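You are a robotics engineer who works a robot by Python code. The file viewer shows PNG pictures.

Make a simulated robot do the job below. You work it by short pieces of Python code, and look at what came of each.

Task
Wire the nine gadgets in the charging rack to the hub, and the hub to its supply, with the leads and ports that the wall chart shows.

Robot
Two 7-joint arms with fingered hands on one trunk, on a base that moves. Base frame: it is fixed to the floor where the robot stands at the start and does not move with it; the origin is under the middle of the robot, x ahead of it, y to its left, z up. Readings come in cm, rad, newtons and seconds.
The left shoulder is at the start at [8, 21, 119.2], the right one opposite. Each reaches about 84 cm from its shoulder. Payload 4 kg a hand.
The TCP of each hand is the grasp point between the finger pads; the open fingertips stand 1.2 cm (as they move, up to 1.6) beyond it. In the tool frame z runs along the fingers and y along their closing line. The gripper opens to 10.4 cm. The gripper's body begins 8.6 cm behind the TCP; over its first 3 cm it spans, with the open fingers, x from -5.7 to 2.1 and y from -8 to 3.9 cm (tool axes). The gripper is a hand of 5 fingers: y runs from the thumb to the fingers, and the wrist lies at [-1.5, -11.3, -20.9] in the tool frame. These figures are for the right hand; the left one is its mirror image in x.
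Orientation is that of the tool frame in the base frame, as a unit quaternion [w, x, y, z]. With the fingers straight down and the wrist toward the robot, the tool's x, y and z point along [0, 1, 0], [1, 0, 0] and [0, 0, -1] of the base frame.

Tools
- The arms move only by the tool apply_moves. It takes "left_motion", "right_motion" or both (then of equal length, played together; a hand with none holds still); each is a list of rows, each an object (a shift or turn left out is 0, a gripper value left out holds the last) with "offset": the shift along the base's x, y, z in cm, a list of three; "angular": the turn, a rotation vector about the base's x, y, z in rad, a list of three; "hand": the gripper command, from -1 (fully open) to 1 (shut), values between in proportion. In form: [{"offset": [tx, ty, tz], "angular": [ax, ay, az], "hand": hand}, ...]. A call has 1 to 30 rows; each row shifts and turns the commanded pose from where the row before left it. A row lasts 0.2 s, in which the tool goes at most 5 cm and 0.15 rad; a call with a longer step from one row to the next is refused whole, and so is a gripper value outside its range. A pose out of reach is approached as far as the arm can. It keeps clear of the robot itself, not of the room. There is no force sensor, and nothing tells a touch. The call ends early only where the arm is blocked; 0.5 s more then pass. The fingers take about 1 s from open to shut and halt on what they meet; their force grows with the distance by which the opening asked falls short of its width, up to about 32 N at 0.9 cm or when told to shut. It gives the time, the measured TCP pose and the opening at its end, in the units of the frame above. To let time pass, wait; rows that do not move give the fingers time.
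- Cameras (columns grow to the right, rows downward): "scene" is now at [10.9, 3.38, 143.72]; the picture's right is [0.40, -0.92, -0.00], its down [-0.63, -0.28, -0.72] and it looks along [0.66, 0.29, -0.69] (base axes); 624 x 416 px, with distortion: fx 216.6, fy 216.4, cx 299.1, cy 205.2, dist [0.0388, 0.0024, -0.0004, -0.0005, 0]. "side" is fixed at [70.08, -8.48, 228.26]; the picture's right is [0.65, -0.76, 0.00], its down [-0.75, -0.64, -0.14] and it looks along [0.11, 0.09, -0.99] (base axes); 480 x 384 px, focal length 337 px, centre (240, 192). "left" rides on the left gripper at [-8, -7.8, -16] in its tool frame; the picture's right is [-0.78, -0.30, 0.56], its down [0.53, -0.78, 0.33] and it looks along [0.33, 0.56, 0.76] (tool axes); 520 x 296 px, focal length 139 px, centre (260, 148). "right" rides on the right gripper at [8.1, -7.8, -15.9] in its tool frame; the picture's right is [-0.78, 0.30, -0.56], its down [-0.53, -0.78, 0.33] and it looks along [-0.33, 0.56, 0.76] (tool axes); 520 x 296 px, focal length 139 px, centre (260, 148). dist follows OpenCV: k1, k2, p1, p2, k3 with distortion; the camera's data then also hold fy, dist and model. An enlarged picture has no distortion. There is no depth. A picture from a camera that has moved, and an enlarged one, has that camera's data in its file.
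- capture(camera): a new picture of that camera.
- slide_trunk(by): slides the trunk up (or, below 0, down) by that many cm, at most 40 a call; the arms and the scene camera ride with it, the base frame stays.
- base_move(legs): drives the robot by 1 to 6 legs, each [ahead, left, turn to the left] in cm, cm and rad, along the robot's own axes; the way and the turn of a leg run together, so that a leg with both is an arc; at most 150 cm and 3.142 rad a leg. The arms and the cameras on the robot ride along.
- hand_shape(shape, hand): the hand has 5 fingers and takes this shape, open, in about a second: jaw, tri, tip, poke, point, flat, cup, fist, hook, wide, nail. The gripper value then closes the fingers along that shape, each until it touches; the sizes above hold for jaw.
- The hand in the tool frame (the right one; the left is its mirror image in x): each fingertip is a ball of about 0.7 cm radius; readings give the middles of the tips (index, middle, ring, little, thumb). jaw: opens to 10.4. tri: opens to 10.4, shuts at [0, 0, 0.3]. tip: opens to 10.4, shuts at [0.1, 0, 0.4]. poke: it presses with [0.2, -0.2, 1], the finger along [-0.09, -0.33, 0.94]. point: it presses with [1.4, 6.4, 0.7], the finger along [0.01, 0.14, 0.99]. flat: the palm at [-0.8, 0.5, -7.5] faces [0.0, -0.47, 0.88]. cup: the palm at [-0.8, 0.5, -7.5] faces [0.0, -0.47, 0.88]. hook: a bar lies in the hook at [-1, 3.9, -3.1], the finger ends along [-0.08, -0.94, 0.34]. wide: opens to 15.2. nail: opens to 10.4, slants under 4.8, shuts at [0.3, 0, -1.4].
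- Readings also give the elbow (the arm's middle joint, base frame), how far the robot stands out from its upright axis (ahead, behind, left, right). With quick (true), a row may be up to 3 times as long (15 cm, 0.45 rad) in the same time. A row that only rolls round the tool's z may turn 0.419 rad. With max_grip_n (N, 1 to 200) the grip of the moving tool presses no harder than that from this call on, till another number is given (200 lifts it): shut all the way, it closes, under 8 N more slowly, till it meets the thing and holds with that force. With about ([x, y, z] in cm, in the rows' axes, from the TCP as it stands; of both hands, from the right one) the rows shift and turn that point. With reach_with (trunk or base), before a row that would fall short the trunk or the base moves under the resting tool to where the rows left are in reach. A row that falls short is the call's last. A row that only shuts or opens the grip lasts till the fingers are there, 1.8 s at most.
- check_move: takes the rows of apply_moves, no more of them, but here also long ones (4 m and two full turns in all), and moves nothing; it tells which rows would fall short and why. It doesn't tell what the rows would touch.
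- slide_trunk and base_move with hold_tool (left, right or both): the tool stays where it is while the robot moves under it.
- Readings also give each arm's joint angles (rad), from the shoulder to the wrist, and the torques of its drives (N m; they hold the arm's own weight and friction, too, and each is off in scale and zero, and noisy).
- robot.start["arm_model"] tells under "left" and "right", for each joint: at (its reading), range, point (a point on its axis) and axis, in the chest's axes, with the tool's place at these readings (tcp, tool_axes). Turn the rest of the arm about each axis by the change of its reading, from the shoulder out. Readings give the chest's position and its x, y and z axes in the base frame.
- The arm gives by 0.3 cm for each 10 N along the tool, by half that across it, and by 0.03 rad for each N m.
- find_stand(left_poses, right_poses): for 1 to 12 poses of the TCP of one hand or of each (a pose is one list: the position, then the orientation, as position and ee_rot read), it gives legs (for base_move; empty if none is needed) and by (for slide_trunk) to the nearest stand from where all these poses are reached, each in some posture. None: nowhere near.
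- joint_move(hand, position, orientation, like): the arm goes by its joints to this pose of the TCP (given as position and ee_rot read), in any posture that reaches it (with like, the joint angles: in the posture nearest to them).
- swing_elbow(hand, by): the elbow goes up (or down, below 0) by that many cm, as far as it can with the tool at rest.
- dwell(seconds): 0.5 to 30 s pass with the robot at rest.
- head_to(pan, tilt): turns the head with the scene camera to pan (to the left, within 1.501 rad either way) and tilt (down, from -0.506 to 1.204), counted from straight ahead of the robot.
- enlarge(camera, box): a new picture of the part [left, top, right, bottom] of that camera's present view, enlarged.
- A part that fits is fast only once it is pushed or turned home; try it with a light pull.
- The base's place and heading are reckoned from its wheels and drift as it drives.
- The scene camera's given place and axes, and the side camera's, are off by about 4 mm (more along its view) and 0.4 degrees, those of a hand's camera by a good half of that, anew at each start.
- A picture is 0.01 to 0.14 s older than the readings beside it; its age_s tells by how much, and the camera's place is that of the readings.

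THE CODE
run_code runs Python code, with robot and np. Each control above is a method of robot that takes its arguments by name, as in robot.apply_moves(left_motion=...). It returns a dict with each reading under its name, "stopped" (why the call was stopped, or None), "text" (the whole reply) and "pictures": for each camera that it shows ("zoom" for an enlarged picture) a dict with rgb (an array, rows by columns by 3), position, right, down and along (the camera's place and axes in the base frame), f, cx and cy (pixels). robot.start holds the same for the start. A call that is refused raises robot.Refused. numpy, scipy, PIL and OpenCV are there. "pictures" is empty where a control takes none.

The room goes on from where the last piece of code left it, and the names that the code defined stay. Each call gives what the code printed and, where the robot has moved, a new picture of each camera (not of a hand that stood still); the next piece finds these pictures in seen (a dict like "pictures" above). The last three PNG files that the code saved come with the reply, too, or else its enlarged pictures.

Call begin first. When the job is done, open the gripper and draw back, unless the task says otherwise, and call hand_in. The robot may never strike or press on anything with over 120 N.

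Request:
begin()

```text
The code runs in /workdir/runs/start0.
time_s: 0.0
left_position: [41.01, 21.81, 96.28]
left_ee_rot: [-0.001, 0.707, 0.708, 0.0]
left_opening: 10.36
left_shape: jaw
left_fingertips: [[-0.6, 5.78, 0.27], [1.07, 5.95, 0.45], [2.76, 5.99, 0.0], [4.27, 5.71, -1.9], [-0.06, -5.94, 0.1]]
left_joint angles: [0.059, 0.351, 0.059, 2.265, 0.058, -1.972, -0.08]
left_joint torques: [0.05, 9.45, -0.07, 3.76, 0.05, 0.99, 0.11]
left_elbow: [16.61, 21.52, 90.4]
right_position: [46.4, -16.82, 85.24]
right_ee_rot: [0.0, 0.708, 0.706, -0.001]
right_opening: 10.36
right_shape: jaw
right_fingertips: [[0.55, 5.79, 0.27], [-1.09, 5.87, 0.39], [-2.84, 5.9, 0.03], [-4.31, 5.69, -1.89], [0.08, -5.91, 0.22]]
right_joint angles: [-0.068, 0.14, -0.033, 1.969, -0.058, -1.464, 0.089]
right_joint torques: [-0.45, 5.89, -0.42, 5.47, -0.09, 0.87, 0.04]
right_elbow: [10.16, -21.15, 89.26]
trunk travel left (down, up): [-56.7, 27.3]
robot x, y, heading: [0.24, 0.24, -0.005]
stands out: [54.0, 27.0, 28.2, 27.9]
chest position: [0.23, 0.03, 119.17]
chest axes: [[1.0, 0.0, -0.0019], [0.0, 1.0, -0.0001], [0.0019, 0.0001, 1.0]]
head pan, tilt: [0.415, 0.759]
at 0 s; pictures: scene, right, left, side
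```

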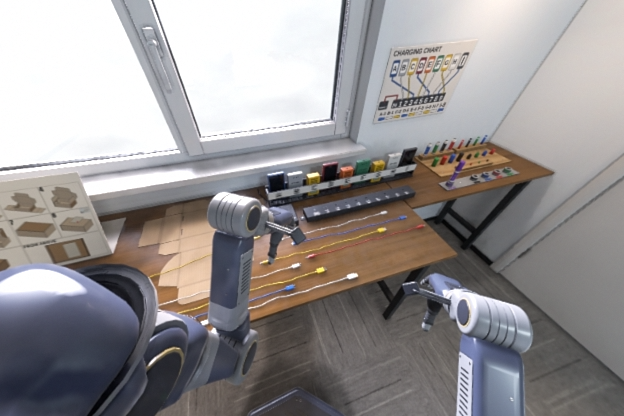

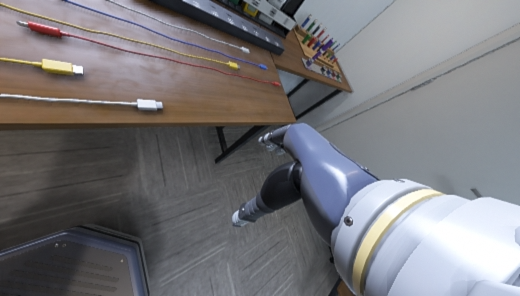

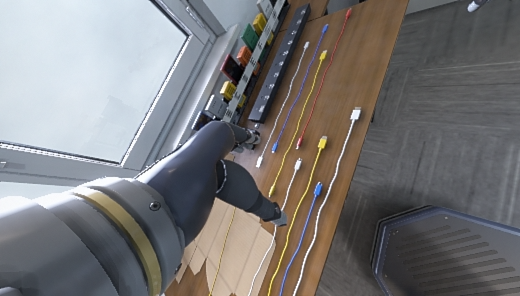

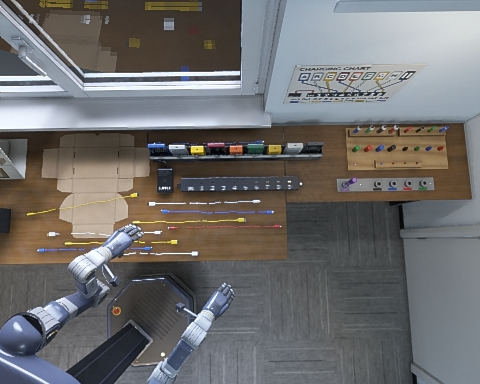

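```python
print(robot.start.keys())
print(robot.start['arm_model'])
from PIL import Image
def save(p,name):
    Image.fromarray(p['rgb'].astype(np.uint8)).save(name)
r=robot.enlarge(camera='scene',box=[365,30,490,130]); save(r['pictures']['zoom'],'a.png')
print({k:v for k,v in r['pictures']['zoom'].items() if k!='rgb'}, r['pictures']['zoom']['rgb'].shape)
r=robot.enlarge(camera='side',box=[140,130,330,230]); save(r['pictures']['zoom'],'b.png')
r=robot.enlarge(camera='side',box=[20,170,220,270]); save(r['pictures']['zoom'],'c.png')
```

```text
dict_keys(['stopped', 'text', 'time_s', 'left_position', 'left_ee_rot', 'left_opening', 'left_shape', 'left_fingertips', 'left_joint angles', 'left_joint torques', 'left_elbow', 'right_position', 'right_ee_rot', 'right_opening', 'right_shape', 'right_fingertips', 'right_joint angles', 'right_joint torques', 'right_elbow', 'trunk travel left (down, up)', 'robot x, y, heading', 'stands out', 'chest position', 'chest axes', 'head pan, tilt', 'pictures', 'arm_model'])
{'left': {'at': [0.05882, 0.35046, 0.05847, 2.26561, 0.05725, -1.97222, -0.08063], 'range': [[-1.8675, 1.8675], [-1.15192, 2.16421], [-2.56563, 2.56563], [0.03491, 2.56563], [-2.86234, 2.86234], [-2.00713, 2.00713], [-3.00197, 3.00197]], 'point': [[7.76, 20.98, 7.03], [7.78, 20.99, 0.03], [10.88, 21.17, -8.42], [16.25, 21.37, -28.82], [19.28, 21.9, -19.51], [29.39, 23.41, -1.85], [33.61, 23.41, -7.43]], 'axis': [[-0.0019, -0.0001, 1.0], [0.0588, -0.9983, 0.0], [-0.3445, -0.0203, 0.9386], [0.1134, -0.9933, 0.0202], [-0.4953, -0.0741, -0.8655], [0.0639, -0.9968, 0.0488], [-0.604, 0.0003, 0.797]], 'slides': [False, False, False, False, False, False, False], 'tcp': [40.79, 21.91, -22.74], 'tool_axes': [[0.0002, 1.0, -0.0002], [1.0, -0.0002, 0.0027], [0.0027, -0.0002, -1.0]]},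 'right': {'at': [-0.06789, 0.13998, -0.03246, 1.96786, -0.0569, -1.46398, 0.08884], 'range': [[-1.8675, 1.8675], [-1.15192, 2.16421], [-2.56563, 2.56563], [0.03491, 2.56563], [-2.86234, 2.86234], [-2.00713, 2.00713], [-3.00197, 3.00197]], 'point': [[7.76, -21.02, 7.02], [7.78, -21.01, 0.02], [9.05, -20.93, -8.89], [10.04, -20.93, -29.96], [17.21, -20.17, -23.32], [34.63, -18.38, -12.85], [38.86, -18.38, -18.42]], 'axis': [[0.0019, 0.0001, -1.0], [0.0678, -0.9977, 0.0], [0.1411, 0.0096, -0.9899], [0.0999, -0.995, 0.0046], [0.8537, 0.0881, 0.5133], [0.0707, -0.9961, 0.0534], [0.6041, 0.0002, -0.7969]], 'slides': [False, False, False, False, False, False, False], 'tcp': [46.03, -16.87, -33.74], 'tool_axes': [[-0.0001, 1.0, 0.0001], [1.0, 0.0001, 0.0028], [0.0028, 0.0001, -1.0]]}}
{'position': array([ 10.9 ,   3.38, 143.72]), 'right': array([ 4.028e-01, -9.153e-01, -6.000e-04]), 'down': array([-0.6317, -0.2775, -0.7238]), 'along': array([ 0.6623,  0.292 , -0.69  ]), 'f': 918.5, 'cx': -215.9, 'cy': 722.3, 'age_s': 0.127} (414, 624, 3)
at 0 s; pictures: a.png, b.png, c.png
```

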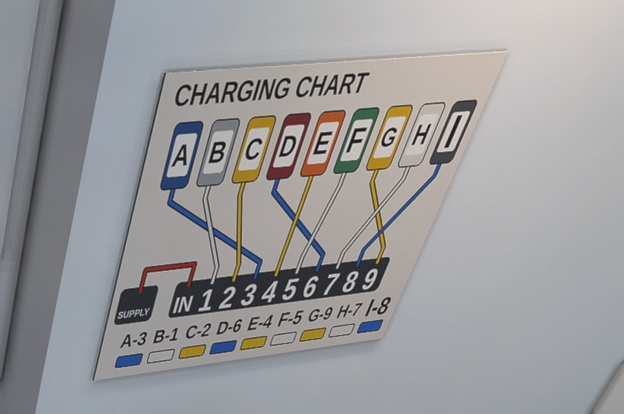

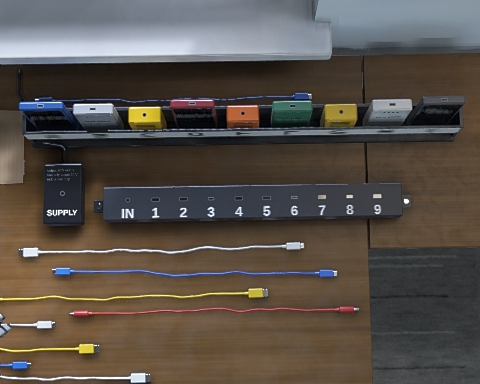

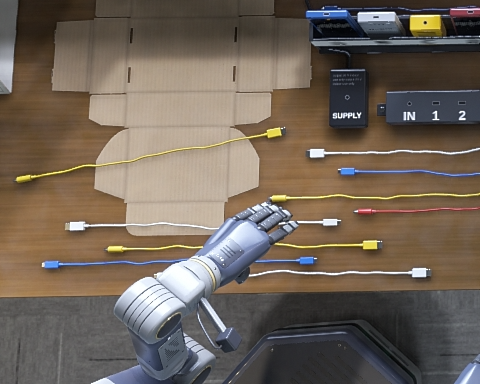

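```python
def zoom(cam,box,name):
    r=robot.enlarge(camera=cam,box=box); p=r['pictures']['zoom']; save(p,name); return p
z1=zoom('side',[143,130,223,194],'a.png')
z2=zoom('side',[205,130,285,194],'b.png')
z3=zoom('side',[255,130,335,194],'c.png')
for k,v in robot.start['pictures'].items(): print(k,{a:b for a,b in v.items() if a!='rgb'})
```

```text
scene {'position': array([ 10.9 ,   3.38, 143.72]), 'right': array([ 4.028e-01, -9.153e-01, -6.000e-04]), 'down': array([-0.6317, -0.2775, -0.7238]), 'along': array([ 0.6623,  0.292 , -0.69  ]), 'f': 216.6, 'cx': 299.1, 'cy': 205.2, 'fy': 216.4, 'dist': array([ 0.0388,  0.0024, -0.0004, -0.0005,  0.    ]), 'model': 'radial', 'age_s': 0.127}
right {'position': array([ 38.57,  -8.75, 101.28]), 'right': array([ 0.2955, -0.7769,  0.5559]), 'down': array([-0.7775, -0.5338, -0.3326]), 'along': array([ 0.5552, -0.3338, -0.7618]), 'f': 139.2, 'cx': 260.0, 'cy': 148.0, 'age_s': 0.114}
left {'position': array([ 33.26,  14.02, 112.21]), 'right': array([-0.2967, -0.7771, -0.5551]), 'down': array([-0.7773,  0.5342, -0.3323]), 'along': array([ 0.5548,  0.3329, -0.7625]), 'f': 139.2, 'cx': 260.0, 'cy': 148.0, 'age_s': 0.123}
side {'position': array([ 70.08,  -8.48, 228.26]), 'right': array([ 0.6509, -0.7591,  0.    ]), 'down': array([-0.7517, -0.6445, -0.14  ]), 'along': array([ 0.1063,  0.0911, -0.9902]), 'f': 336.8, 'cx': 240.0, 'cy': 192.0, 'age_s': 0.131}
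at 0 s; pictures: a.png, b.png, c.png
```

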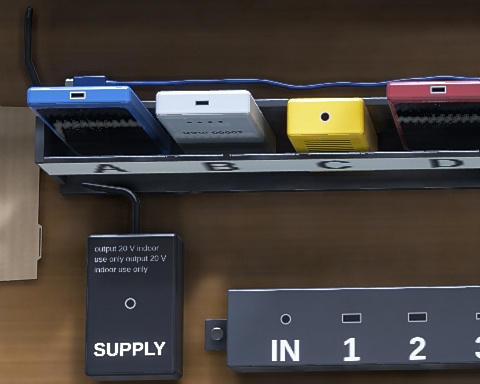

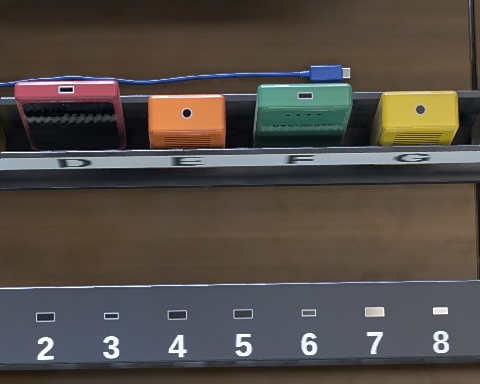

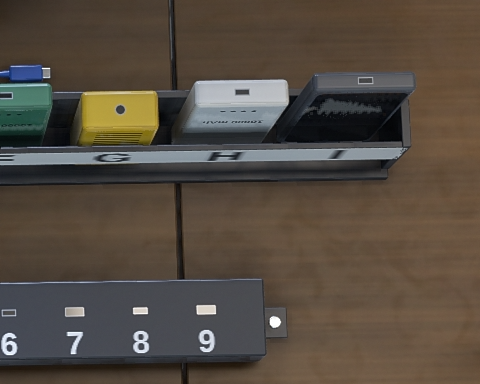

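```python
z4=zoom('scene',[255,150,355,230],'a.png')
z5=zoom('scene',[325,140,430,215],'b.png')
z6=zoom('scene',[370,80,455,128],'c.png')
```

```text
at 0 s; pictures: a.png, b.png, c.png
```

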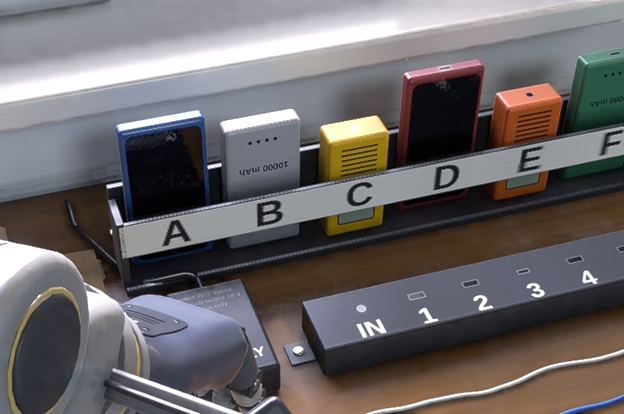

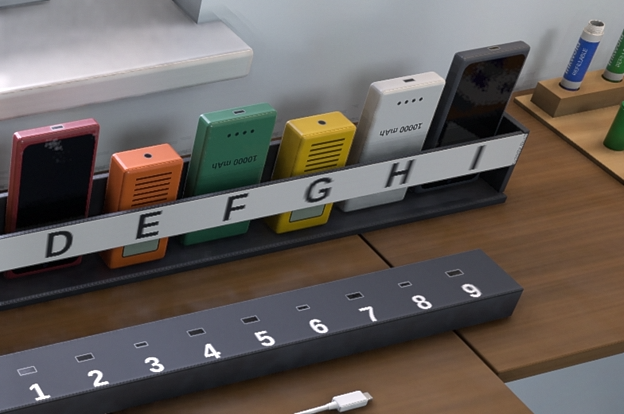

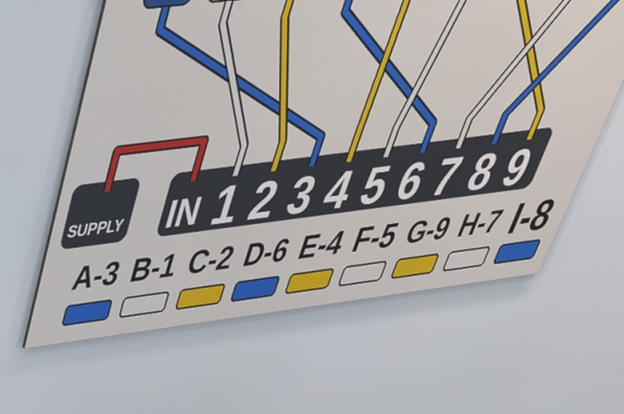

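```python
import time, cv2
from scipy.spatial.transform import Rotation as Rot
np.set_printoptions(precision=2,suppress=True,linewidth=150)
def ray(p,px):
    if 'dist' in p:
        K=np.array([[p['f'],0,p['cx']],[0,p.get('fy',p['f']),p['cy']],[0,0,1]])
        x,y=cv2.undistortPoints(np.array([[px]],float),K,np.array(p['dist']))[0,0]
    else:
        x,y=(px[0]-p['cx'])/p['f'],(px[1]-p['cy'])/p['f']
    d=np.array(p['along'])+x*np.array(p['right'])+y*np.array(p['down'])
    return np.array(p['position'],float),d/np.linalg.norm(d)
def tri(*obs):
    A=np.zeros((3,3));b=np.zeros(3);rs=[ray(p,px) for p,px in obs]
    for o,d in rs:
        M=np.eye(3)-np.outer(d,d);A+=M;b+=M@o
    X=np.linalg.solve(A,b)
    return X,[round(float(np.linalg.norm(np.cross(X-o,d))),3) for o,d in rs]
def onz(p,px,z):
    o,d=ray(p,px); return o+d*(z-o[2])/d[2]
def proj(p,X):
    v=np.array(X)-p['position']; z=v@p['along']
    return np.array([p['cx']+p['f']*(v@p['right'])/z,p['cy']+p['f']*(v@p['down'])/z])
for n,a,b in [('IN',(z1,(286,319)),(z4,(361,308))),('1',(z1,(351,318)),(z4,(416,296))),('2',(z1,(417,317)),(z4,(471,283))),
 ('5',(z2,(243,314)),(z5,(250,320))),('9',(z3,(206,310)),(z5,(454,273))),('E',(z2,(187,113)),(z5,(148,156))),('G',(z3,(120,110)),(z5,(322,119))),
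 ('D',(z2,(66,89)),(z5,(56,127))),('F',(z2,(305,96)),(z5,(239,112))),('H',(z3,(242,92)),(z5,(409,80))),('I',(z3,(366,80)),(z5,(494,47))),('tablegap',(z3,(179,186)),(z5,(360,236)))]:
    print(n,*tri(a,b))
z7=zoom('side',[125,190,205,254],'a.png')
z8=zoom('side',[215,185,295,249],'b.png')
z9=zoom('side',[20,195,100,259],'c.png')
```

```text
IN [74.81 24.65 77.36] [0.39, 0.39]
1 [78.05 20.93 77.36] [0.428, 0.428]
2 [81.34 17.13 77.5 ] [0.464, 0.464]
5 [91.23  5.92 77.43] [0.461, 0.461]
9 [104.35  -9.    77.52] [0.478, 0.478]
E [98.69 17.79 85.78] [0.44, 0.44]
G [109.69   5.1   86.28] [0.405, 0.405]
D [93.67 24.73 89.79] [0.374, 0.374]
F [104.61  11.76  88.23] [0.433, 0.433]
H [115.77  -0.92  88.32] [0.469, 0.469]
I [121.59  -7.1   89.97] [0.466, 0.466]
tablegap [111.38  -1.12  74.09] [0.43, 0.43]
at 0 s; pictures: a.png, b.png, c.png
```

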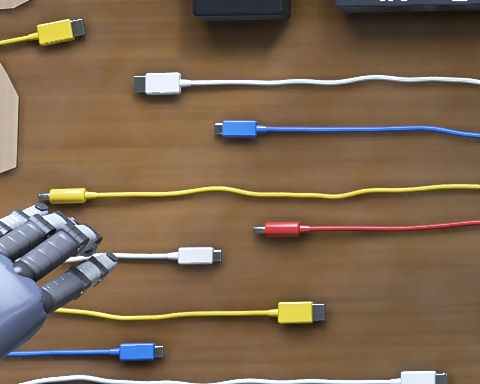

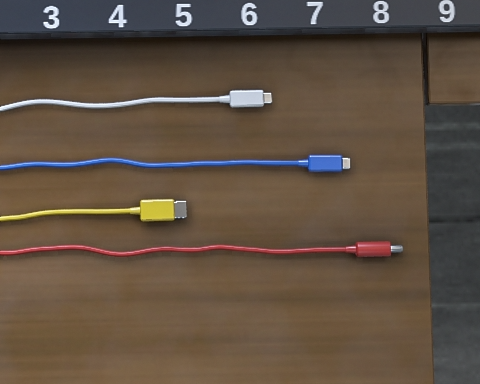

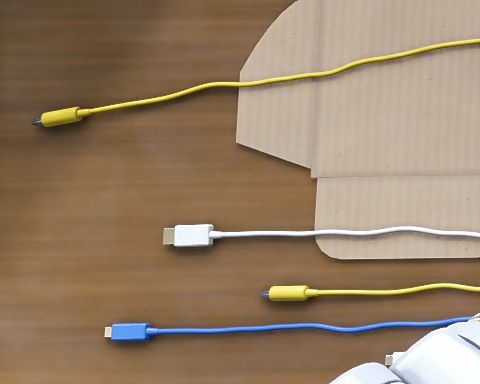

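```python
for sh in ['tri','nail','tip']:
    r=robot.hand_shape(shape=sh,hand='right')
    print(sh,'open',r['right_opening'],r['right_fingertips'])
    for g in [0.0,0.4,0.6,0.7,0.8,1.0]:
        r=robot.apply_moves(right_motion=[{'hand':g}])
        print(sh,g,r['right_opening'],r['right_fingertips'],r['time_s'])
print(r['text'])
```

```text
tri open 10.21 [[0.84, 5.8, 0.32], [-0.92, 5.93, 0.38], [-2.53, -0.83, -5.01], [-3.61, -0.97, -5.54], [0.08, -5.91, 0.22]]
tri 0.0 5.12 [[0.8, 3.25, 0.39], [-0.79, 3.31, 0.36], [-2.38, -0.68, -5.44], [-3.57, -0.78, -6.27], [0.06, -3.29, 0.29]] 3.1
tri 0.4 2.94 [[0.9, 2.36, 0.42], [-0.86, 2.25, 0.33], [-2.38, -0.68, -5.44], [-3.76, -0.82, -6.24], [-0.02, -2.26, 0.34]] 4.5
tri 0.6 1.9 [[0.74, 1.71, 0.39], [-0.89, 1.54, 0.27], [-2.49, -0.66, -5.66], [-3.64, -0.78, -6.2], [-0.05, -1.49, 0.22]] 5.5
tri 0.7 1.8 [[0.81, 1.47, 0.44], [-0.91, 1.5, 0.32], [-2.49, -0.66, -5.66], [-3.64, -0.78, -6.2], [0.01, -1.29, 0.22]] 6.2
tri 0.8 1.15 [[0.84, 1.26, 0.35], [-0.93, 1.25, 0.39], [-2.47, -0.79, -5.47], [-3.64, -0.78, -6.2], [0.01, -1.29, 0.22]] 6.8
tri 1.0 0.02 [[0.9, 0.2, 0.43], [-0.73, 0.31, 0.46], [-2.44, -0.66, -5.48], [-3.64, -0.78, -6.2], [-0.02, -0.44, 0.33]] 7.8
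nail open 9.55 [[0.16, 5.38, 0.41], [-0.96, -0.39, -4.5], [-2.58, -0.68, -5.62], [-3.57, -0.74, -6.34], [0.0, -5.51, 0.32]]
nail 0.0 5.26 [[-0.04, 3.28, -1.1], [-0.92, -0.44, -4.7], [-2.58, -0.68, -5.62], [-3.61, -0.75, -6.17], [0.01, -3.41, -1.14]] 10.4
nail 0.4 3.05 [[0.16, 2.21, -1.5], [-0.92, -0.44, -4.7], [-2.47, -0.69, -5.52], [-3.55, -0.79, -6.09], [0.15, -2.35, -1.52]] 11.9
nail 0.6 2.1 [[0.37, 1.73, -1.33], [-0.92, -0.44, -4.7], [-2.47, -0.69, -5.52], [-3.68, -0.77, -6.22], [0.16, -1.77, -1.53]] 13.2
nail 0.7 1.55 [[0.23, 1.35, -1.38], [-0.92, -0.44, -4.7], [-2.47, -0.69, -5.52], [-3.57, -0.8, -6.2], [0.29, -1.42, -1.55]] 14.1
nail 0.8 1.0 [[0.28, 1.25, -1.43], [-0.87, -0.46, -4.65], [-2.5, -0.74, -5.59], [-3.69, -0.78, -6.2], [0.35, -1.18, -1.55]] 15.0
nail 1.0 0.03 [[0.48, 0.42, -1.29], [-0.75, -0.35, -4.82], [-2.5, -0.74, -5.59], [-3.64, -0.79, -6.15], [0.29, -0.77, -1.44]] 16.1
tip open 9.1 [[-0.07, 5.51, 0.28], [-0.75, -0.35, -4.82], [-2.5, -0.74, -5.59], [-3.64, -0.79, -6.15], [-0.02, -5.66, 0.23]]
tip 0.0 5.09 [[0.06, 3.22, 0.48], [-0.81, -0.42, -4.65], [-2.53, -0.76, -5.53], [-3.64, -0.79, -6.15], [0.0, -3.4, 0.3]] 18.6
tip 0.4 3.11 [[-0.07, 2.18, 0.39], [-0.81, -0.42, -4.65], [-2.53, -0.76, -5.53], [-3.64, -0.79, -6.15], [-0.07, -2.31, 0.27]] 19.9
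tip 0.6 2.33 [[0.11, 1.71, 0.38], [-0.98, -0.32, -4.69], [-2.39, -0.65, -5.58], [-3.64, -0.79, -6.15], [0.03, -1.87, 0.32]] 21.0
tip 0.7 1.37 [[0.15, 1.3, 0.47], [-0.94, -0.42, -4.75], [-2.51, -0.72, -5.59], [-3.73, -0.85, -6.16], [-0.01, -1.3, 0.17]] 22.1
tip 0.8 1.38 [[0.06, 1.24, 0.34], [-0.85, -0.42, -4.68], [-2.55, -0.65, -5.51], [-3.63, -0.86, -6.23], [0.05, -1.18, 0.12]] 22.8
tip 1.0 0.0 [[0.42, 0.45, 0.39], [-0.93, -0.29, -4.68], [-2.47, -0.7, -5.63], [-3.63, -0.86, -6.23], [-0.01, -0.5, 0.31]] 23.7
time_s: 23.7
left_position: [40.99, 21.84, 96.27]
left_ee_rot: [-0.001, 0.707, 0.708, 0.0]
left_opening: 10.36
left_shape: jaw
left_fingertips: [[-0.6, 5.78, 0.27], [1.07, 5.95, 0.45], [2.76, 5.99, 0.0], [4.27, 5.71, -1.9], [-0.06, -5.94, 0.1]]
left_joint angles: [0.059, 0.351, 0.059, 2.265, 0.058, -1.974, -0.082]
left_joint torques: [-0.26, 9.5, 0.22, 3.48, 0.09, 1.01, 0.08]
left_elbow: [16.61, 21.52, 90.4]
right_position: [46.22, -16.84, 85.43]
right_ee_rot: [0.0, 0.708, 0.706, -0.001]
right_opening: 0.0
right_shape: tip
right_fingertips: [[0.42, 0.45, 0.39], [-0.93, -0.29, -4.68], [-2.47, -0.7, -5.63], [-3.63, -0.86, -6.23], [-0.01, -0.5, 0.31]]
right_joint angles: [-0.068, 0.14, -0.033, 1.974, -0.058, -1.47, 0.089]
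right_joint torques: [-0.44, 5.81, -0.37, 5.3, -0.11, 0.8, 0.07]
right_elbow: [10.28, -20.64, 89.31]
right joints allow a turn about the tool's z of: [3.491, -3.84]
trunk travel left (down, up): [-56.7, 27.3]
robot x, y, heading: [0.24, 0.24, -0.005]
stands out: [50.4, 27.0, 28.2, 27.9]
chest position: [0.23, 0.03, 119.17]
chest axes: [[1.0, 0.0, -0.0019], [0.0, 1.0, -0.0001], [0.0019, 0.0001, 1.0]]
head pan, tilt: [0.415, 0.759]
at 24 s; pictures: scene, right, side
```

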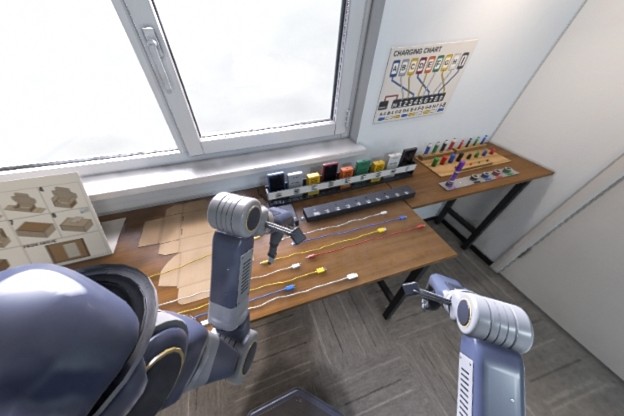

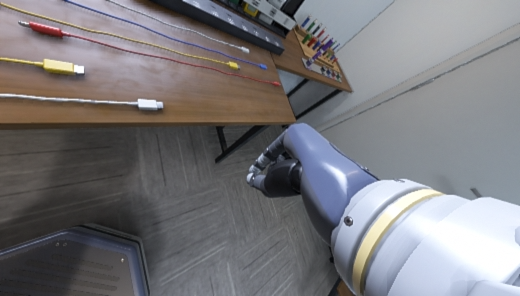

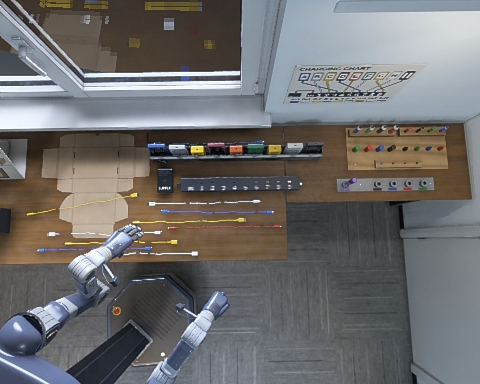

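```python
PSI=0.7205
def Rz(a): return Rot.from_rotvec([0,0,a]).as_matrix()
RT=Rz(PSI)   # table->base
def T(x): return RT.T@np.array(x,float)
def B(x): return RT@np.array(x,float)
side0=robot.start['pictures']['side']; sc0=robot.start['pictures']['scene']
for n,px,z in [('corner',(287,258),74),('edge left',(5,264),74),('back',(200,131),74),('t2 front',(290,202),74),('sill front R',(264,124),95),('box',(25,160),74)]:
    print(n,T(onz(side0,px,z)))
print('table corner',T(tri((side0,(287,258)),(sc0,(456,254)))[0]))
for n,p,px in [('W1 A',z7,(163,83)),('W1 m',z8,(246,98)),('B1 l',z7,(239,129)),('B1 r',z8,(325,163)),('Y1 b',z7,(67,195)),('Y1 A',z8,(157,210)),('R l',z7,(282,229)),('R r',z8,(373,249)),
  ('W2 A',z9,(193,236)),('W2 m',z7,(196,256)),('Y2 b',z9,(288,293)),('Y2 A',z7,(295,313)),('B2 l',z9,(129,332)),('B2 r',z7,(137,352)),('W3 A',z7,(418,378)),('Y3 b',z9,(60,117)),('Y3 A',z7,(55,32)),('B3 l',z1,(90,79)),('B3 r',z2,(326,73))]:
    print(n,T(onz(p,px,74.5)))
z=zoom('scene',[335,100,420,170],'a.png')
z=zoom('scene',[240,230,480,400],'b.png')
z=zoom('right',[220,110,320,210],'c.png')
```

```text
corner [ 38.63 -73.67  74.  ]
edge left [37.46 53.01 74.  ]
back [ 98.34 -34.23  74.  ]
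t2 front [ 63.96 -75.84  74.  ]
sill front R [ 94.04 -63.04  95.  ]
box [85.21 47.74 74.  ]
table corner [ 38.11 -73.96  73.9 ]
W1 A [ 63.79 -12.52  74.5 ]
W1 m [ 64.39 -60.16  74.5 ]
B1 l [ 60.2 -18.4  74.5]
B1 r [ 59.34 -66.09  74.5 ]
Y1 b [55.34 -5.45 74.5 ]
Y1 A [ 55.92 -53.25  74.5 ]
R l [ 52.58 -21.8   74.5 ]
R r [ 52.78 -69.57  74.5 ]
W2 A [50.44 32.43 74.5 ]
W2 m [ 50.63 -15.34  74.5 ]
Y2 b [46.1 25.  74.5]
Y2 A [ 46.28 -22.88  74.5 ]
B2 l [43.34 36.75 74.5 ]
B2 r [ 43.52 -11.07  74.5 ]
W3 A [ 41.35 -32.17  74.5 ]
Y3 b [59.55 43.15 74.5 ]
Y3 A [67.83 -4.13 74.5 ]
B3 l [ 92.47 -14.55  74.5 ]
B3 r [ 92.4  -62.25  74.5 ]
at 24 s; pictures: a.png, b.png, c.png
```

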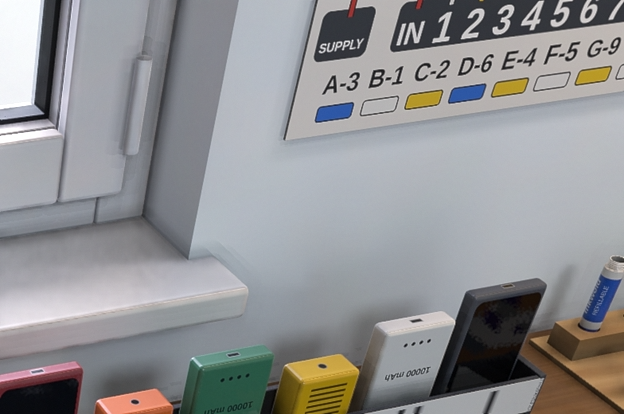

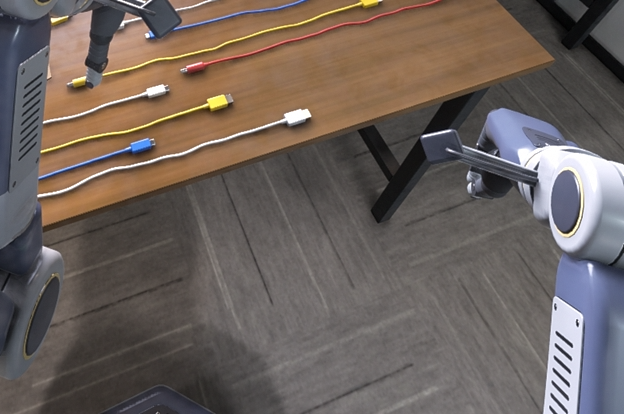

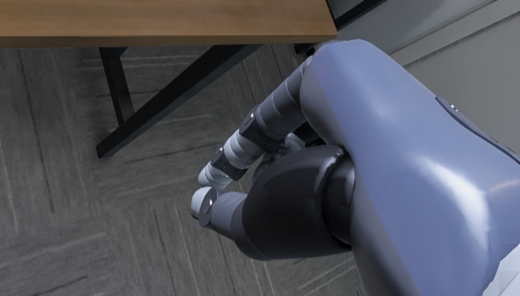

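```python
open('/workdir/runs/start0/lib.py','w').write('')
S={'r':r}
def upd(r):
    S['r']=r
    if r.get('stopped'): print('STOPPED:',r['stopped'])
    return r
def q2R(q): return Rot.from_quat([q[1],q[2],q[3],q[0]]).as_matrix()
def R2q(R):
    x,y,z,w=Rot.from_matrix(R).as_quat(); return [float(w),float(x),float(y),float(z)]
def pose(h,r=None):
    r=r or S['r']; return T(r[h+'_position']), RT.T@q2R(r[h+'_ee_rot'])
r=upd(robot.apply_moves(right_motion=[{'offset':[-1.5,-1.2,3.6]}]*3))
r=upd(robot.base_move(legs=[[0,0,PSI+0.005],[0,-20,0]]))
print(r['text'])
r=upd(robot.head_to(pan=0,tilt=0.8))
print(pose('left'),pose('right'))
```

```text
time_s: 29.0
left_position: [29.53, 28.7, 96.23]
left_ee_rot: [0.0, 0.41, 0.912, -0.001]
left_opening: 10.36
left_shape: jaw
left_fingertips: [[-0.6, 5.78, 0.27], [1.07, 5.95, 0.45], [2.76, 5.99, 0.0], [4.27, 5.71, -1.9], [-0.06, -5.94, 0.1]]
left_joint angles: [0.058, 0.351, 0.058, 2.265, 0.058, -1.974, -0.08]
left_joint torques: [-0.18, 10.19, 0.28, 3.86, 0.01, 0.99, 0.09]
left_elbow: [11.24, 11.89, 90.23]
right_position: [58.36, -2.76, 96.08]
right_ee_rot: [-0.001, 0.41, 0.912, -0.002]
right_opening: 0.16
right_shape: tip
right_fingertips: [[0.68, -2.34, -1.2], [-0.93, 0.44, -5.18], [-2.52, -0.49, -6.39], [-3.7, -0.62, -6.98], [-0.29, 1.56, -0.77]]
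right_joint angles: [0.023, 0.351, 0.037, 2.246, 0.026, -1.951, -0.042]
right_joint torques: [-0.5, 5.93, -0.28, 3.25, 0.1, 0.82, 0.08]
right_elbow: [39.58, -19.68, 90.32]
trunk travel left (down, up): [-56.7, 27.3]
robot x, y, heading: [13.41, -14.89, 0.729]
stands out: [48.8, 27.0, 28.1, 27.7]
chest position: [13.58, -14.85, 119.31]
chest axes: [[0.7474, 0.6644, -0.0019], [-0.6644, 0.7474, 0.0009], [0.002, 0.0006, 1.0]]
head pan, tilt: [0.414, 0.759]
(array([41.24,  2.35, 96.33]), array([[-0.01,  1.  , -0.  ],
       [ 1.  ,  0.01, -0.  ],
       [-0.  , -0.  , -1.  ]])) (array([ 41.96, -40.34,  96.02]), array([[-0.01,  1.  , -0.  ],
       [ 1.  ,  0.01,  0.  ],
       [ 0.  , -0.  , -1.  ]]))
at 30 s; pictures: scene, right, left, side
```

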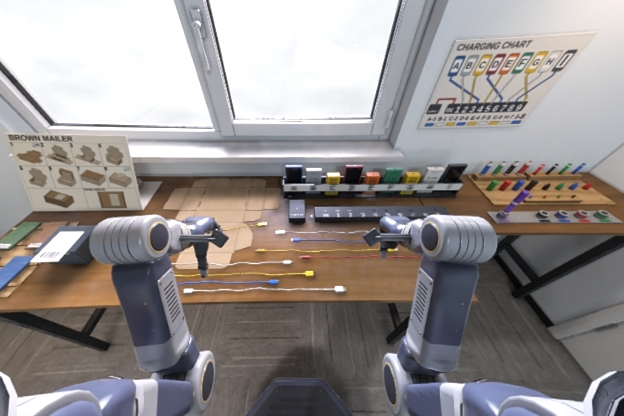

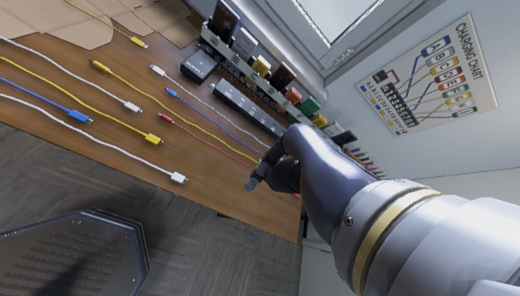

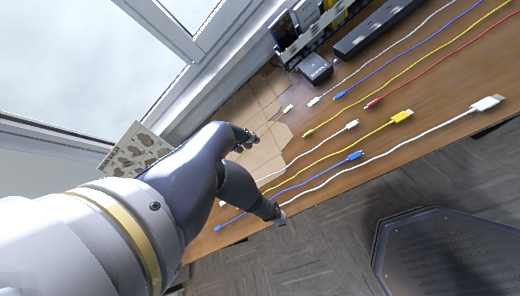

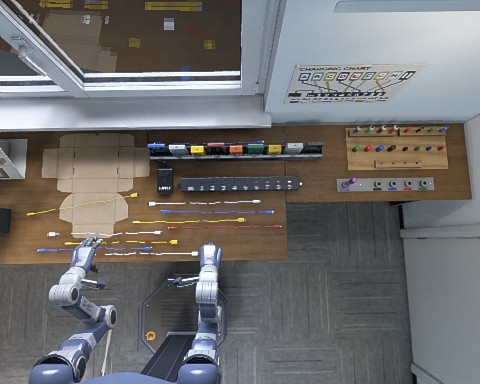

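```python
CMD={h:pose(h) for h in ['left','right']}
def rows_to(h,p,R,step=4.0,astep=0.13,n=None,hand=None):
    p0,R0=CMD[h]
    dp=np.array(p,float)-p0; rv=Rot.from_matrix(R@R0.T).as_rotvec()
    if n is None: n=max(1,int(np.ceil(max(np.linalg.norm(dp)/step,np.linalg.norm(rv)/astep))))
    rows=[{'offset':[float(x) for x in B(dp/n)],'angular':[float(x) for x in B(rv/n)]} for i in range(n)]
    if hand is not None: rows[0]['hand']=float(hand)
    return rows
def Rdef(): return np.array([[0,1,0],[1,0,0],[0,0,-1.]])
def Rv(*v): return Rot.from_rotvec(np.radians(v)).as_matrix()
def show(h):
    p,R=pose(h); r=S['r']
    print(h,'p',p,'err',p-CMD[h][0],'rot err deg',np.degrees(Rot.from_matrix(R@CMD[h][1].T).as_rotvec()),'open',r[h+'_opening'],'q',np.array(r[h+'_joint angles']))
r=upd(robot.apply_moves(right_motion=[{'hand':-0.2}]))
r=upd(robot.hand_shape(shape='nail',hand='right'))
r=upd(robot.apply_moves(right_motion=[{'hand':0.5}]))
print(r['right_fingertips'])
# turn hand so that head camera sees it from the index side
R=Rv(0,0,90)@Rv(0,-50,0)@Rdef()
rows=rows_to('right',[45,-22,105],R)
print(robot.check_move(right_motion=rows)['text'])
R=Rv(0,-60,0)@Rv(0,0,-90)@Rdef()
rows=rows_to('right',[50,-35,105],R)
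print(robot.check_move(right_motion=rows)['text'])
```

```text
[[0.19, 1.89, -1.36], [-0.82, -0.39, -4.79], [-2.51, -0.64, -5.48], [-3.69, -0.82, -6.19], [0.2, -2.17, -1.48]]
every row is in reach
right fingertips at the last pose, as now bent (base frame): [[48.2, 13.1, 107.4], [51.7, 10.7, 107.8], [53.4, 11.3, 108.0], [54.7, 11.5, 108.4], [50.0, 11.1, 104.4]]
every row is in reach
right fingertips at the last pose, as now bent (base frame): [[61.2, 4.4, 105.9], [57.1, 3.9, 106.8], [55.8, 3.2, 105.6], [54.9, 2.5, 105.0], [58.5, 7.4, 106.0]]
at 35 s; pictures: scene, right, side
```

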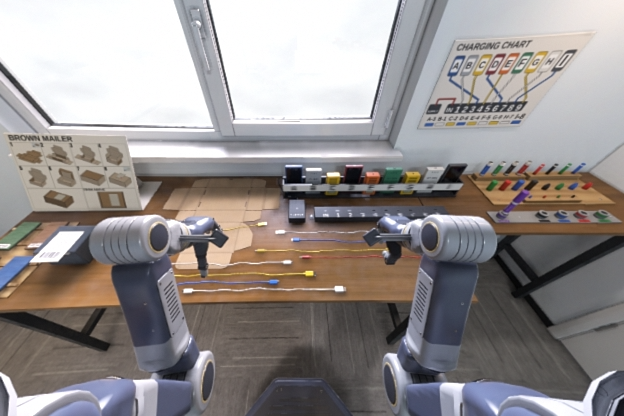

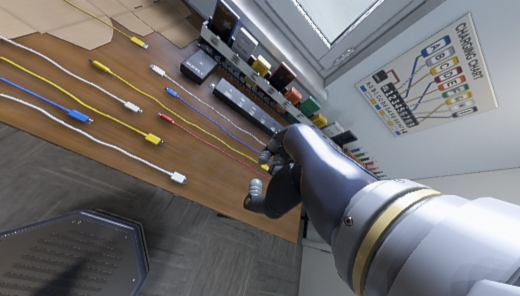

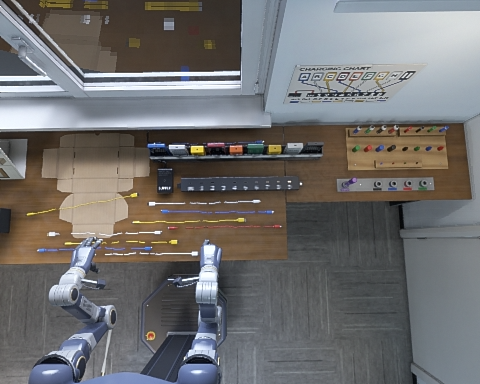

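```python
def go(h,p,R=None,hand=None,step=4.0,astep=0.13,n=None,quiet=False,**kw):
    if R is None: R=CMD[h][1]
    rows=rows_to(h,p,R,step,astep,n,hand)
    for i in range(0,len(rows),30):
        r=upd(robot.apply_moves(**{h+'_motion':rows[i:i+30]},**kw))
        if r['stopped']: 
            CMD[h]=pose(h); print(r['text']); return r
    CMD[h]=(np.array(p,float),R)
    if not quiet: show(h)
    return r
def mkR(x=None,y=None,z=None):
    n=lambda v: np.array(v,float)/np.linalg.norm(v)
    if x is None: z=n(z); x=n(np.cross(y,z)); y=np.cross(z,x)
    elif y is None: z=n(z); y=n(np.cross(z,x)); x=np.cross(y,z)
    else: y=n(y); z=n(np.cross(x,y)); x=np.cross(y,z)
    return np.stack([x,y,z],1)
def look(cam,X,half,name=None):
    # enlarge round table-frame point X; half = half width in px of the plain picture
    p=robot.capture(camera=cam)['pictures'][cam]
    c=projd(p,B(X)); H,W=p['rgb'].shape[:2]
    hw=half; hh=half*H/W
    cx=min(max(c[0],hw),W-hw); cy=min(max(c[1],hh),H-hh)
    q=robot.enlarge(camera=cam,box=[float(cx-hw),float(cy-hh),float(cx+hw),float(cy+hh)])['pictures']['zoom']
    if name: save(q,name)
    return q
def projd(p,X):
    v=np.array(X)-p['position']; z=v@p['along']; x=(v@p['right'])/z; y=(v@p['down'])/z
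    if 'dist' in p:
        k=p['dist']; r2=x*x+y*y; s=1+k[0]*r2+k[1]*r2*r2; x*=s;y*=s
    return np.array([p['cx']+p['f']*x,p['cy']+p['f']*y])
R=mkR(x=[-1,0,1],z=[0,1,0])
go('right',[45,-18,112],R)
q=look('scene',[45,-22,112],60,'a.png')
print({k:v for k,v in q.items() if k!='rgb'})
go('right',[45,-18,112],R,hand=0.8)
print(S['r']['right_fingertips'])
q=look('scene',[45,-22,112],52,'b.png')
upd(robot.hand_shape(shape='tip',hand='right'))
go('right',[45,-18,112],R,hand=0.7)
q=look('scene',[45,-22,112],52,'c.png')
```

```text
right p [ 45.19 -17.85 111.88] err [ 0.19  0.15 -0.12] rot err deg [ 0.15  0.06 -0.12] open 2.55 q [-0.26  0.17  0.21  1.81  1.8  -0.94 -0.48]
{'position': array([ 21.85,  -7.29, 143.4 ]), 'right': array([ 0.66, -0.75,  0.  ]), 'down': array([-0.54, -0.48, -0.7 ]), 'along': array([ 0.52,  0.46, -0.72]), 'f': 1121.6, 'cx': 255.9, 'cy': 257.3, 'age_s': 0.114}
right p [ 45.02 -17.94 112.  ] err [0.02 0.06 0.  ] rot err deg [ 0.09  0.11 -0.06] open 1.02 q [-0.26  0.17  0.21  1.81  1.8  -0.94 -0.47]
[[0.27, 1.16, -1.39], [-0.82, -0.4, -4.73], [-2.51, -0.64, -5.48], [-3.59, -0.83, -6.23], [0.26, -1.22, -1.53]]
right p [ 45.02 -17.94 112.01] err [0.02 0.06 0.01] rot err deg [ 0.09  0.11 -0.06] open 1.63 q [-0.26  0.17  0.21  1.81  1.8  -0.94 -0.47]
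at 43 s; pictures: scene, right, side, a.png, b.png, c.png
```

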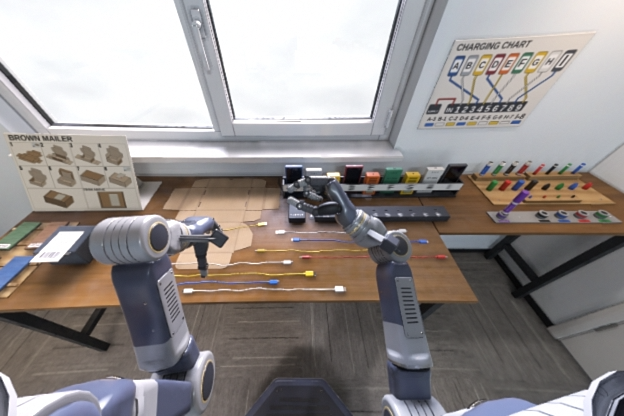

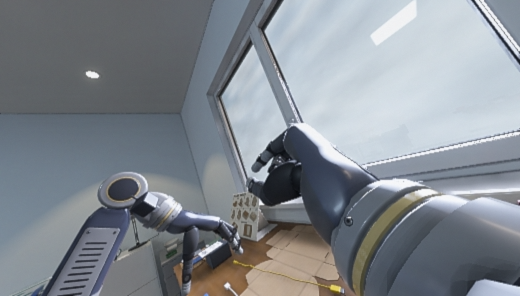

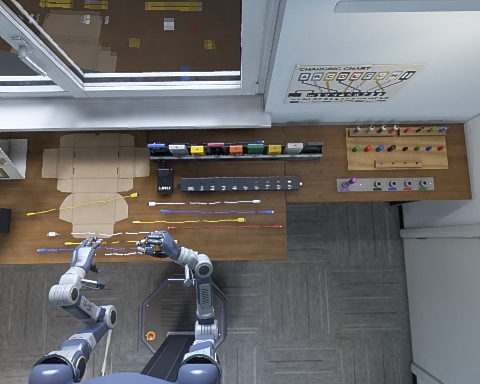

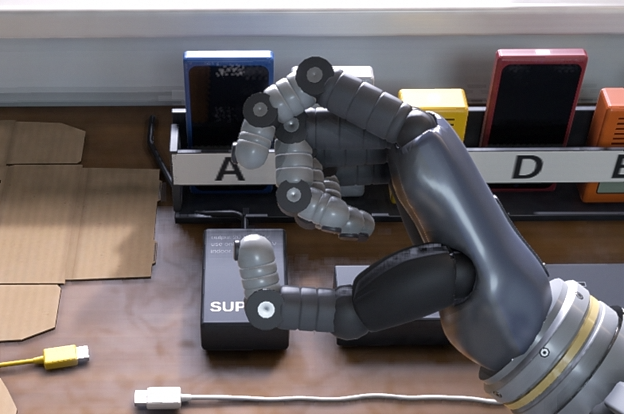

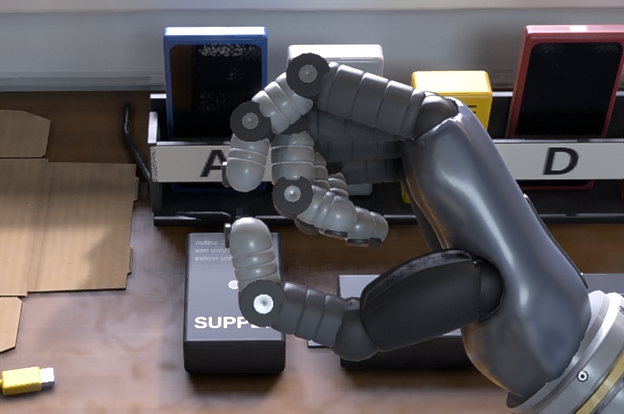

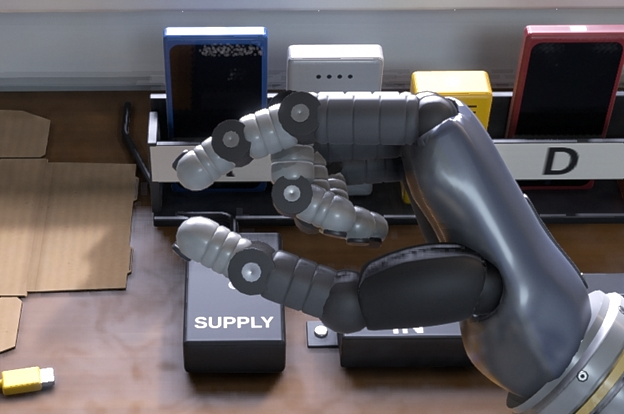

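```python
def sync():
    for h in ['left','right']: CMD[h]=pose(h)
def Rins(h,th=50):
    t=np.radians(th); z=[np.cos(t),0,-np.sin(t)]
    return mkR(y=[0,-1 if h=='right' else 1,0],z=z)
go('right',[50,-40,100],Rins('right'))
r=upd(robot.base_move(legs=[[10,-5,0]])); sync()
print(r['robot x, y, heading'],r['stands out'])
go('right',[68,-42,92],Rins('right'))
q=look('right',[72.4,-36,77.4],44,'a.png')
q=look('right',[86,-27,88],44,'b.png')
q=look('right',[73,-19,77.4],44,'c.png')
```

```text
right p [ 49.97 -40.18  99.89] err [-0.03 -0.18 -0.11] rot err deg [-0.24  0.01 -0.26] open 1.72 q [-0.15  0.46 -0.32  1.97 -0.83 -1.98  1.77]
[24.41, -12.08, 0.727] [51.0, 27.0, 28.2, 28.3]
right p [ 68.13 -42.11  92.07] err [ 0.13 -0.11  0.07] rot err deg [-0.19 -0.17 -0.2 ] open 1.72 q [-0.19  0.5  -0.29  1.56 -0.76 -1.72  2.04]
at 49 s; pictures: scene, right, left, side, a.png, b.png, c.png
```

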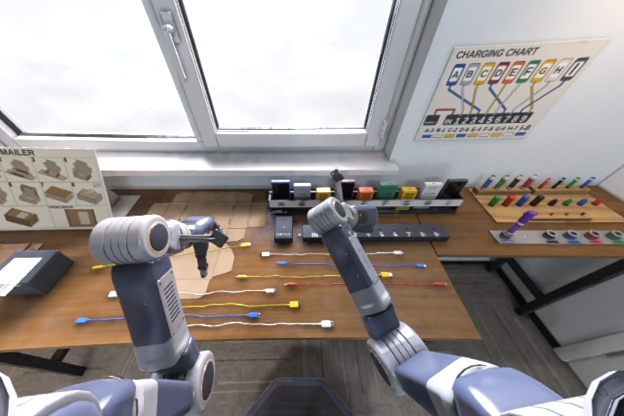

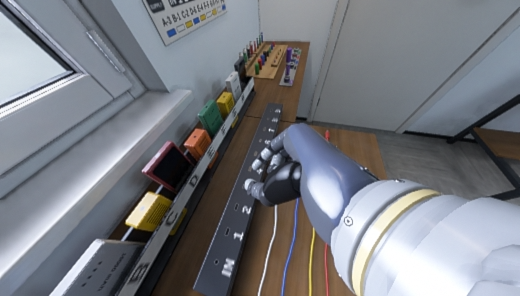

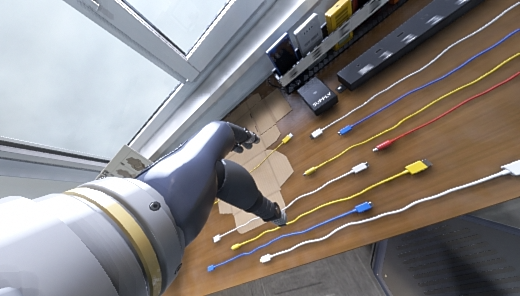

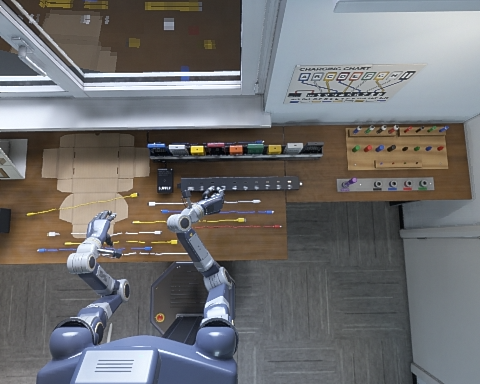

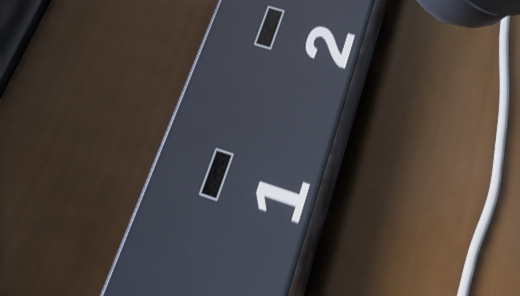

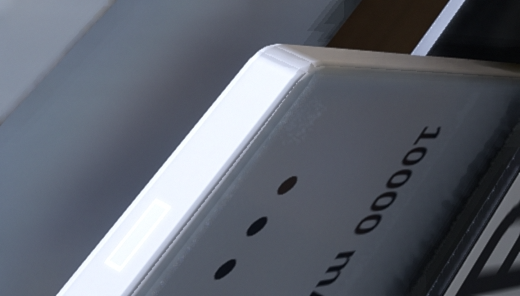

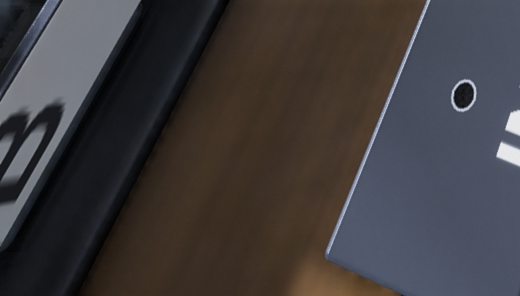

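```python
CORR={c:np.zeros(6) for c in ['left','right','scene','side']}
def cam(p,corr=None):
    c=CORR[p['cam']] if corr is None else corr
    Rc=RT.T@np.stack([p['right'],p['down'],p['along']],1)
    U,_,Vt=np.linalg.svd(Rc); Rc=U@Vt
    return T(p['position'])+Rc@c[3:], Rc@Rot.from_rotvec(c[:3]).as_matrix()
def pj(p,X,corr=None):
    o,Rc=cam(p,corr); v=(np.asarray(X,float)-o)@Rc
    x=v[...,0]/v[...,2]; y=v[...,1]/v[...,2]
    if 'dist' in p:
        k=p['dist']; r2=x*x+y*y; s=1+k[0]*r2+k[1]*r2*r2
        x,y=x*s+2*k[2]*x*y+k[3]*(r2+2*x*x), y*s+k[2]*(r2+2*y*y)+2*k[3]*x*y
    return np.stack([p['cx']+p['f']*x-0.5,p['cy']+p.get('fy',p['f'])*y-0.5],-1)
def ry(p,px):
    o,Rc=cam(p); px=np.array(px,float)+0.5
    if 'dist' in p:
        K=np.array([[p['f'],0,p['cx']],[0,p.get('fy',p['f']),p['cy']],[0,0,1]])
        x,y=cv2.undistortPoints(np.array([[px]],float),K,np.array(p['dist']))[0,0]
    else: x,y=(px[0]-p['cx'])/p['f'],(px[1]-p['cy'])/p['f']
    d=Rc@np.array([x,y,1.]); return o,d/np.linalg.norm(d)
def atz(p,px,z):
    o,d=ry(p,px); return o+d*(z-o[2])/d[2]
def tri3(*obs):
    A=np.zeros((3,3));b=np.zeros(3);rs=[ry(p,px) for p,px in obs]
    for o,d in rs:
        M=np.eye(3)-np.outer(d,d);A+=M;b+=M@o
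    X=np.linalg.solve(A,b)
    return X,[round(float(np.linalg.norm(np.cross(X-o,d))),3) for o,d in rs]
def cap(c):
    r=robot.capture(camera=c); p=dict(r['pictures'][c]); p['cam']=c; return p
def enl(c,box):
    r=robot.enlarge(camera=c,box=[float(b) for b in box]); p=dict(r['pictures']['zoom']); p['cam']=c; return p
def look(c,X,zoomf=6,name=None,p=None):
    p=p or cap(c); u=pj(p,X)+0.5; H,W=p['rgb'].shape[:2]
    hw=W/2/zoomf; hh=H/2/zoomf
    cx=min(max(u[0],hw),W-hw); cy=min(max(u[1],hh),H-hh)
    q=enl(c,[cx-hw,cy-hh,cx+hw,cy+hh])
    if name: save(q,name)
    return q
def ortho(p,C,hF,hL,res=0.02):
    # top view: rows = -F, cols = -L ; centre pixel at C
    nF=int(round(hF/res)); nL=int(round(hL/res))
    f=C[0]-np.arange(-nF,nF+1)*res; l=C[1]-np.arange(-nL,nL+1)*res
    G=np.stack(list(np.meshgrid(f,l,indexing='ij'))+[np.full((len(f),len(l)),C[2])],-1)
    u=pj(p,G).astype(np.float32)
    return cv2.remap(p['rgb'].astype(np.uint8),u[...,0],u[...,1],cv2.INTER_CUBIC)
def sv(im,name): Image.fromarray(im).save(name)
SOCK={'IN':np.array([72.45,-30.9,77.4])}
for i in range(1,10): SOCK[str(i)]=np.array([72.45,-30.9-i*4.97,77.4])
for k,X in dict(D=[93.67,24.73,89.79],E=[98.69,17.79,85.78],F=[104.61,11.76,88.23],G=[109.69,5.1,86.28],H=[115.77,-0.92,88.32],I=[121.59,-7.1,89.97]).items(): SOCK[k]=T(X)
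for k,px,z in [('A',(78,95),89.8),('B',(202,103),88.2),('C',(325,117),86),('S',(130,303),77.2)]: SOCK[k]=T(onz(z1,px,z))
print(SOCK)
VIEWS=[]
def collect(c,names=None):
    p=cap(c); H,W=p['rgb'].shape[:2]; v={'cam':c,'plain':p,'z':{},'r':S['r']}
    o,Rc=cam(p)
    for k,X in SOCK.items():
        if names and k not in names: continue
        if (X-o)@Rc[:,2]<=0: continue
        u=pj(p,X)
        if 8<u[0]<W-8 and 8<u[1]<H-8: v['z'][k]=look(c,X,p=p)
    VIEWS.append(v); return v
def sheet(v,name,names=None):
    ims=[]
    for k,q in v['z'].items():
        im=ortho(q,SOCK[k],1.5,1.5,0.025).copy(); cv2.putText(im,k,(2,14),0,0.5,(255,0,0),1); 
        n=im.shape[0]//2; im[n,:8]=(0,255,0); im[n,-8:]=(0,255,0); im[:8,n]=(0,255,0); im[-8:,n]=(0,255,0); ims.append(im)
    while len(ims)%7: ims.append(ims[0]*0)
    sv(np.vstack([np.hstack(ims[i:i+7]) for i in range(0,len(ims),7)]),name)
t=time.time()
v=collect('right'); sheet(v,'a.png'); print(time.time()-t)
go('right',[58,-62,96],Rdef())
v=collect('right'); sheet(v,'b.png')
v=collect('scene'); sheet(v,'c.png')
```

```text
{'IN': array([ 72.45, -30.9 ,  77.4 ]), '1': array([ 72.45, -35.87,  77.4 ]), '2': array([ 72.45, -40.84,  77.4 ]), '3': array([ 72.45, -45.81,  77.4 ]), '4': array([ 72.45, -50.78,  77.4 ]), '5': array([ 72.45, -55.75,  77.4 ]), '6': array([ 72.45, -60.72,  77.4 ]), '7': array([ 72.45, -65.69,  77.4 ]), '8': array([ 72.45, -70.66,  77.4 ]), '9': array([ 72.45, -75.63,  77.4 ]), 'D': array([ 86.71, -43.22,  89.79]), 'E': array([ 85.9 , -51.74,  85.78]), 'F': array([ 86.37, -60.18,  88.23]), 'G': array([ 85.79, -68.54,  86.28]), 'H': array([ 86.39, -77.07,  88.32]), 'I': array([ 86.69, -85.56,  89.97]), 'A': array([ 86.8 , -17.52,  89.8 ]), 'B': array([ 86.56, -25.97,  88.2 ]), 'C': array([ 86.04, -34.47,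  86.  ]), 'S': array([ 74.11, -18.65,  77.2 ])}
16.15397357940674
right p [ 58.08 -62.12  96.02] err [ 0.08 -0.12  0.02] rot err deg [ 0.15 -0.06  0.2 ] open 1.72 q [ 0.66  0.59 -0.11  1.84  0.4  -1.82 -0.33]
at 52 s; pictures: scene, right, side, a.png, b.png, c.png
```

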